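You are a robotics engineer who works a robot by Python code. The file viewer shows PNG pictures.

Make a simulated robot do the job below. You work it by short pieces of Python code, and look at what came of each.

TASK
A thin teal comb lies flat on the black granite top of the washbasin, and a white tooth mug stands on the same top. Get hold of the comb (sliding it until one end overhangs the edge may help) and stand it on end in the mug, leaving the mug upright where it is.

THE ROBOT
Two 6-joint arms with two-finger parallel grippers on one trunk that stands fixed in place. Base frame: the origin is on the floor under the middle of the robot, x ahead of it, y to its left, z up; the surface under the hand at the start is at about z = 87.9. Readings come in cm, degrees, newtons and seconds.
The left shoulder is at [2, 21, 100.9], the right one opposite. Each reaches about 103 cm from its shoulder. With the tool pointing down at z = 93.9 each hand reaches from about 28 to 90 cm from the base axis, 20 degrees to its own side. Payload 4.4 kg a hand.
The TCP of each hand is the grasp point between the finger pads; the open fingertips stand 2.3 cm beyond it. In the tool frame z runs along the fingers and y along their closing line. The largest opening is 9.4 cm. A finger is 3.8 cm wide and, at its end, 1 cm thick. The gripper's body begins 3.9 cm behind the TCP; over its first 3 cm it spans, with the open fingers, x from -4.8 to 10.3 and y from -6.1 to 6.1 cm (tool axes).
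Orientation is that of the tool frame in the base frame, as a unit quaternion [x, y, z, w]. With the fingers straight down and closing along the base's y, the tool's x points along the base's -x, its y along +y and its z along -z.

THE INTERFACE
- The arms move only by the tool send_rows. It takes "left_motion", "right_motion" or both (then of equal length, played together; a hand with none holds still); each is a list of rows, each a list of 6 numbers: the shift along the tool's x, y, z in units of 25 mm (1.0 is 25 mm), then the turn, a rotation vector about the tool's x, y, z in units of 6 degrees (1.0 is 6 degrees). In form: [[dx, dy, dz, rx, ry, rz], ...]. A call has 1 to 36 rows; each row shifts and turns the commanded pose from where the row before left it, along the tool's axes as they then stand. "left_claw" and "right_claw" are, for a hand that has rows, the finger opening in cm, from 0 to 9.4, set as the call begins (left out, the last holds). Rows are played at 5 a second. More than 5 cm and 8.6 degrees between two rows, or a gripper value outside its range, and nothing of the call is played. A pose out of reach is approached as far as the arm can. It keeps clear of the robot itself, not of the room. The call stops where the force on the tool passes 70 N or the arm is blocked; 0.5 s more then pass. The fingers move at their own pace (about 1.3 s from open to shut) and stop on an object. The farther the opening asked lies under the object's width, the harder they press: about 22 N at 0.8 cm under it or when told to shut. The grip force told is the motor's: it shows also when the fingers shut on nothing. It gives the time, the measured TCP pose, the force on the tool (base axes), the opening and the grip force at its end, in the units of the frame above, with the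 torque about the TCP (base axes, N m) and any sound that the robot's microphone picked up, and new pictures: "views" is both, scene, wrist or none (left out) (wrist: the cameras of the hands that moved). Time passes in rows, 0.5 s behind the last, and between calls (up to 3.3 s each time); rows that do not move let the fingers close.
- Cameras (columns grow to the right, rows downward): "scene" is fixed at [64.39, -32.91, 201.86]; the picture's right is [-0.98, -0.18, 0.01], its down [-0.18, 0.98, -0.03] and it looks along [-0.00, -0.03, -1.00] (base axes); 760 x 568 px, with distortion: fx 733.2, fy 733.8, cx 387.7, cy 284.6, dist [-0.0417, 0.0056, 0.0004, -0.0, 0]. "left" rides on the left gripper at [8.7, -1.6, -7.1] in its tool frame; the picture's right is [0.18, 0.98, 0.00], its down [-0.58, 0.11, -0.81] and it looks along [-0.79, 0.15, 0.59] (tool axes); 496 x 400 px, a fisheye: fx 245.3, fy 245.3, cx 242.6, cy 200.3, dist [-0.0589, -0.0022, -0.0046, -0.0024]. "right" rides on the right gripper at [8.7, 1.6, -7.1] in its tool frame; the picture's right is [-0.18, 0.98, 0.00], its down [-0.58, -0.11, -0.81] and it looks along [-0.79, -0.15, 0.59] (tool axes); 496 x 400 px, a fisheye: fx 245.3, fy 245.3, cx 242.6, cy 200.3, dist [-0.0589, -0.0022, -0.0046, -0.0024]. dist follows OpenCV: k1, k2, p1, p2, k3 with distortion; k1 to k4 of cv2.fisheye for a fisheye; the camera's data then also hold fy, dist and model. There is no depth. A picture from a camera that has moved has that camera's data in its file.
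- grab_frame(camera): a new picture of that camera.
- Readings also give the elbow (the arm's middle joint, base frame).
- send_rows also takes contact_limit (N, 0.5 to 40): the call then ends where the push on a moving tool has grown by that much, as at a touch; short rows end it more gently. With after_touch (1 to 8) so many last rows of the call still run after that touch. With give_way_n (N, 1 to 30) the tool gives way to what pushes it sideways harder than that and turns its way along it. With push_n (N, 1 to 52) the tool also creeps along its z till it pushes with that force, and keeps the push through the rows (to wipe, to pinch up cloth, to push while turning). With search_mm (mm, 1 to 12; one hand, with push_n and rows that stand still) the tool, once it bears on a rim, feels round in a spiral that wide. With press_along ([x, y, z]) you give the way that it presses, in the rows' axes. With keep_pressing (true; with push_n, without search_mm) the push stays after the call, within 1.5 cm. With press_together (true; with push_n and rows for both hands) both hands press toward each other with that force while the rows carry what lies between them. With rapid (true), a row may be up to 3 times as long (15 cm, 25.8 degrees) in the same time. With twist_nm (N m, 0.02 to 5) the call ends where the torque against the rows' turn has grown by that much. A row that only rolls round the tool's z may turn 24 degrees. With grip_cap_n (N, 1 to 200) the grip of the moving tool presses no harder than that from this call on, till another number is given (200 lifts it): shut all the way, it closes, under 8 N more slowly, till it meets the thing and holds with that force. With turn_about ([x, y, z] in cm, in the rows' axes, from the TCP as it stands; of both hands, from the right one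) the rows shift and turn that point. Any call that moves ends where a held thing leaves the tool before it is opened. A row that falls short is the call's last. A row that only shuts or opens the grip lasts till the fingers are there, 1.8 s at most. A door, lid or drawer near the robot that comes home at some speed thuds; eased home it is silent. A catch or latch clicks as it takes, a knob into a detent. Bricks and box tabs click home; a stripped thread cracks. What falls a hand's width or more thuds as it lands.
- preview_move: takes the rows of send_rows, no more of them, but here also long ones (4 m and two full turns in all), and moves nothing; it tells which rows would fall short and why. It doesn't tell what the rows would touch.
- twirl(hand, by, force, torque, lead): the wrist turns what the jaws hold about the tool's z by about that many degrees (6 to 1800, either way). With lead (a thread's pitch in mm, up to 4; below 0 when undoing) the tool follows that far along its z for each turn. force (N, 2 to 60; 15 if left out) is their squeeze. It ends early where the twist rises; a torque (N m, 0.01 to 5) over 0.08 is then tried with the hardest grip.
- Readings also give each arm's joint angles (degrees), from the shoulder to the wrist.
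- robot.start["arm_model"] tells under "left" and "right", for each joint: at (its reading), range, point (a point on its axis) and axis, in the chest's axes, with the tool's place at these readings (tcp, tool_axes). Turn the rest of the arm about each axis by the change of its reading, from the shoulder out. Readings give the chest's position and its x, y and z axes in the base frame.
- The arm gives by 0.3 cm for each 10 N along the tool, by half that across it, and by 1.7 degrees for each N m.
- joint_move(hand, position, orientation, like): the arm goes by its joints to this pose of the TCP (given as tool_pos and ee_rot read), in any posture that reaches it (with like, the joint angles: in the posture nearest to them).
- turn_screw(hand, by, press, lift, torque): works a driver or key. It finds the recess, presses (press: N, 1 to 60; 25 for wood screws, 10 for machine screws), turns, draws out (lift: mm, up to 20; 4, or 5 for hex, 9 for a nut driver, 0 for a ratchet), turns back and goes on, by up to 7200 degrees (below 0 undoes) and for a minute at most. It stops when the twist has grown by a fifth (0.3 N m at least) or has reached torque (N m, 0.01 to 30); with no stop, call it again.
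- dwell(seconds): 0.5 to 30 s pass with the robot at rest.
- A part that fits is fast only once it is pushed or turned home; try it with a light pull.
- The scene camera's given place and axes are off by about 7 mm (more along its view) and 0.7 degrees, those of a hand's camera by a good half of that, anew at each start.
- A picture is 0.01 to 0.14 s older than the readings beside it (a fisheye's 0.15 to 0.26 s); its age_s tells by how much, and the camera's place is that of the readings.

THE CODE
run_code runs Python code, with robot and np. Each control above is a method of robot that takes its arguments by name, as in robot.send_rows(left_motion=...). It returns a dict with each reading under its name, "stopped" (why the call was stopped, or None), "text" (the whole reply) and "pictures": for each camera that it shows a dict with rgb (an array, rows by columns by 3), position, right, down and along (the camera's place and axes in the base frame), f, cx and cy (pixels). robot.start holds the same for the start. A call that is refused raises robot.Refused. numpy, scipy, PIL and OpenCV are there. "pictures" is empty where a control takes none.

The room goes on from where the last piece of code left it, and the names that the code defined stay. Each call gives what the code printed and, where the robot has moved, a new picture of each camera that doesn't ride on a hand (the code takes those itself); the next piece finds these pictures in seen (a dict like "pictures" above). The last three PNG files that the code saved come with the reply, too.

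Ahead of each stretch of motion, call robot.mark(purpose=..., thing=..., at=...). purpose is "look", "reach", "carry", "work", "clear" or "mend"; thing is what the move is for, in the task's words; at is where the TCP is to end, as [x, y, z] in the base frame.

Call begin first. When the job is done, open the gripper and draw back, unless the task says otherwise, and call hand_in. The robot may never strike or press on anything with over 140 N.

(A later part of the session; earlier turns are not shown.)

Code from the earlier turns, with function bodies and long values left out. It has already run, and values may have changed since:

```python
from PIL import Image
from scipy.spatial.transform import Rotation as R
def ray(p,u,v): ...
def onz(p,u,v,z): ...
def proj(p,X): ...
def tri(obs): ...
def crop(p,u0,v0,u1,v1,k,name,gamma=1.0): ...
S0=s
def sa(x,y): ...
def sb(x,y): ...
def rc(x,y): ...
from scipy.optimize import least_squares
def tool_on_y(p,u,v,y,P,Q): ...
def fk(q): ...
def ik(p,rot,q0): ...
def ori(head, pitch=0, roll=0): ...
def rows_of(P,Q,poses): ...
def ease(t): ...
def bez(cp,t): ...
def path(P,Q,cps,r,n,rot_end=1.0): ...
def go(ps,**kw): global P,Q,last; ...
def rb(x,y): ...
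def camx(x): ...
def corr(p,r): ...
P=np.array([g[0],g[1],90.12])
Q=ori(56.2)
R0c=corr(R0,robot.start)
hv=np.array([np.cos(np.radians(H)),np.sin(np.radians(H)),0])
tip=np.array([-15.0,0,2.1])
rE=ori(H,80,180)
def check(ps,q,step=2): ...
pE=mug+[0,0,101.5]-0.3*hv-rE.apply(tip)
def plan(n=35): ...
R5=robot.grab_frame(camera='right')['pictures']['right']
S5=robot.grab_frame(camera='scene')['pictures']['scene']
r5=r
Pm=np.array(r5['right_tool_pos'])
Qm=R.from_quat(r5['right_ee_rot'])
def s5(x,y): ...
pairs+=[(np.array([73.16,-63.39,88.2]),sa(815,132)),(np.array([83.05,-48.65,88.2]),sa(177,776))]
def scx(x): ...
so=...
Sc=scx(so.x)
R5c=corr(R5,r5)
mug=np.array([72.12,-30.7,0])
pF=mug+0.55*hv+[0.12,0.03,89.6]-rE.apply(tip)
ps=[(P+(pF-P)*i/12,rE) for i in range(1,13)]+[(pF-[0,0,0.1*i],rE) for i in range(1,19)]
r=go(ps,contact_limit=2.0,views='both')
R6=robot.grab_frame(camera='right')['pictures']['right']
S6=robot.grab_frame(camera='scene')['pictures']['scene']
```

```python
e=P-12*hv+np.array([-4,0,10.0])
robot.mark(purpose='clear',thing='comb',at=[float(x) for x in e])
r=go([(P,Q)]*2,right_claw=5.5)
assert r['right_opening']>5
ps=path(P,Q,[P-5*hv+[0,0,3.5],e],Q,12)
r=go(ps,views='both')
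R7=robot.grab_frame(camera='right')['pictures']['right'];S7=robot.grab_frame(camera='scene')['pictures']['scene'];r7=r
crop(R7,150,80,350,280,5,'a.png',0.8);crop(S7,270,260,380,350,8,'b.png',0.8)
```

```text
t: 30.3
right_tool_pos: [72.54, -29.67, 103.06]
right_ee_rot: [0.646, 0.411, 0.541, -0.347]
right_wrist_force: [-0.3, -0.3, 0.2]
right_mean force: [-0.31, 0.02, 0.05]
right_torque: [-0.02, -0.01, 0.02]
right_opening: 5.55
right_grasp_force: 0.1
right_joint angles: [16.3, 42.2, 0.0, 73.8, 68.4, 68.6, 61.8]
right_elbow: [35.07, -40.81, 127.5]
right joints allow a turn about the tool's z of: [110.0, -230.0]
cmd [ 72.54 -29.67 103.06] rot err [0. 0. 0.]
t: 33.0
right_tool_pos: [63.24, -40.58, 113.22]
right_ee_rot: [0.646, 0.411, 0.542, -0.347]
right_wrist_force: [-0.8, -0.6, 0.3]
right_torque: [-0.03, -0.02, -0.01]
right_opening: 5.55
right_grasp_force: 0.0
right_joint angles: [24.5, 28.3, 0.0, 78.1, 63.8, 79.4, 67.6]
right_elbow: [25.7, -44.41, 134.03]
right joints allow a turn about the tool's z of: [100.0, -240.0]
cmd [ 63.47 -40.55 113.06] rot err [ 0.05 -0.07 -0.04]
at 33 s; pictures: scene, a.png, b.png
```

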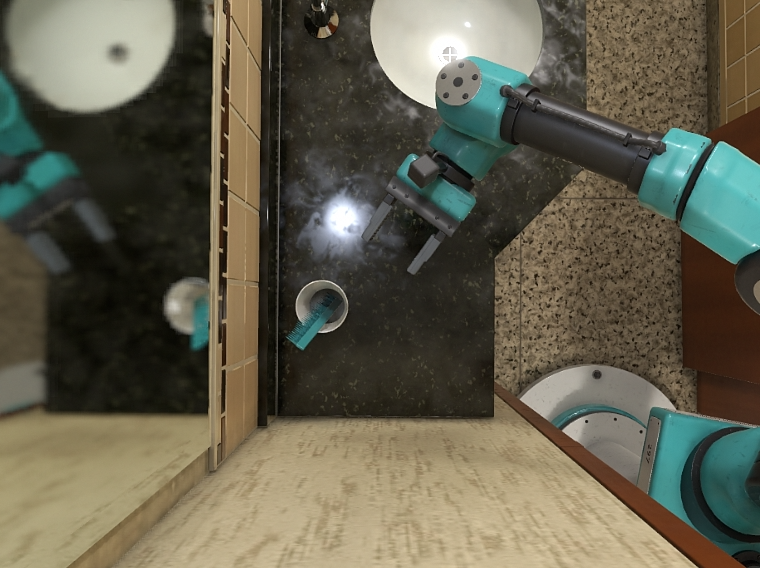

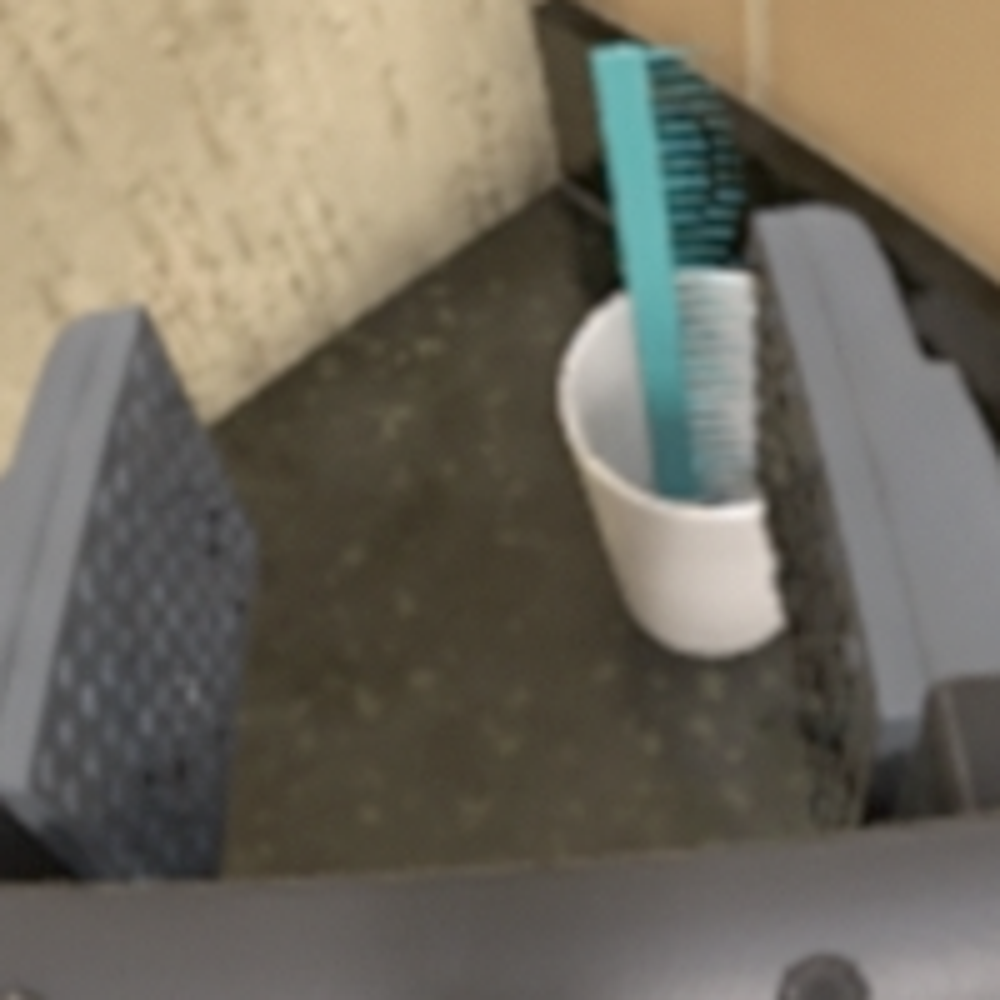

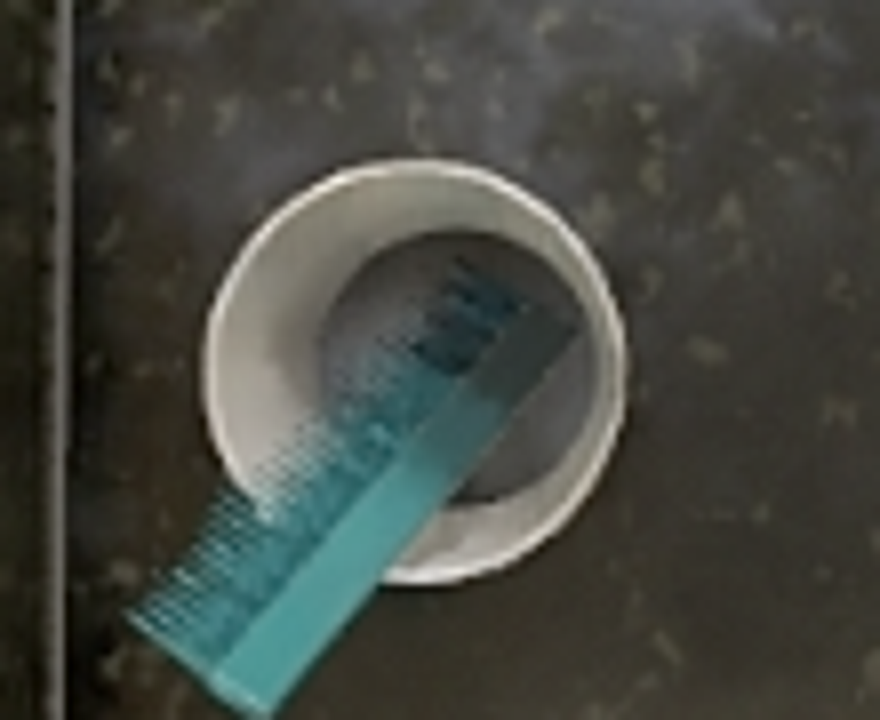

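```python
R7c=corr(R7,r7)
top,er=tri([(Sc,*sb(268,716)),(R7c,150+592/5-.5,80+52/5-.5)]);bot=onz(Sc,*sb(578,322),88.3)
d=top-bot;print(top,er,bot,'len',np.linalg.norm(d),'lean',np.degrees(np.arccos(d[2]/np.linalg.norm(d))))
rr=robot.grab_frame(camera='scene');S8=rr['pictures']['scene'];print(rr.get('t'))
Image.fromarray(np.hstack([x['rgb'][265:360,275:360] for x in(S0,S7,S8)])).resize((85*3*5,95*5),Image.BICUBIC).save('a.png')
```

```text
[ 72.76 -24.81 104.17] [0.1, 0.1] [ 70.02 -32.03  88.3 ] len 17.652861062182282 lean 25.949649559890755
None
at 33 s; pictures: a.png
```

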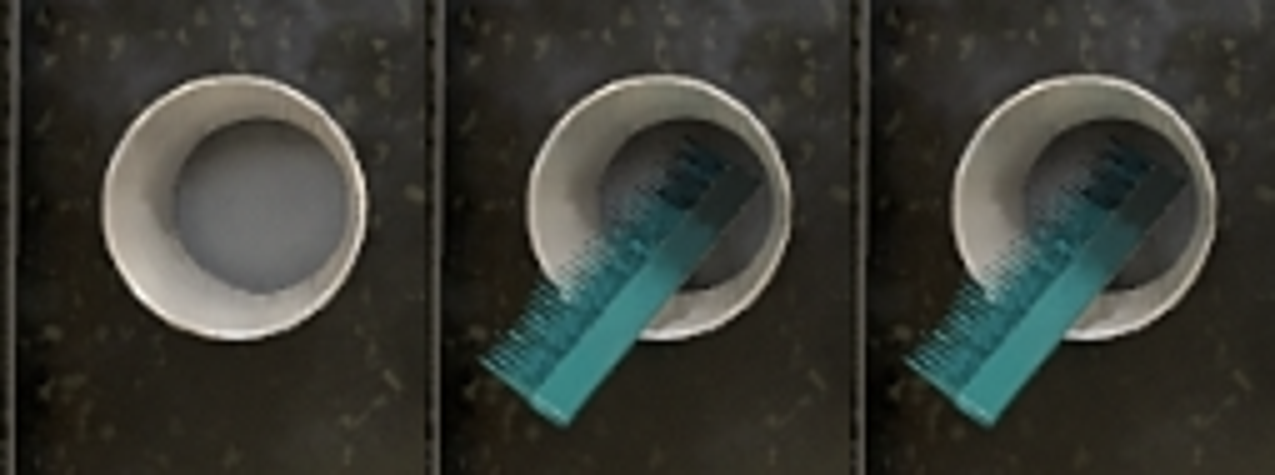

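Request:
hand_in()

```text
Handed in.
```

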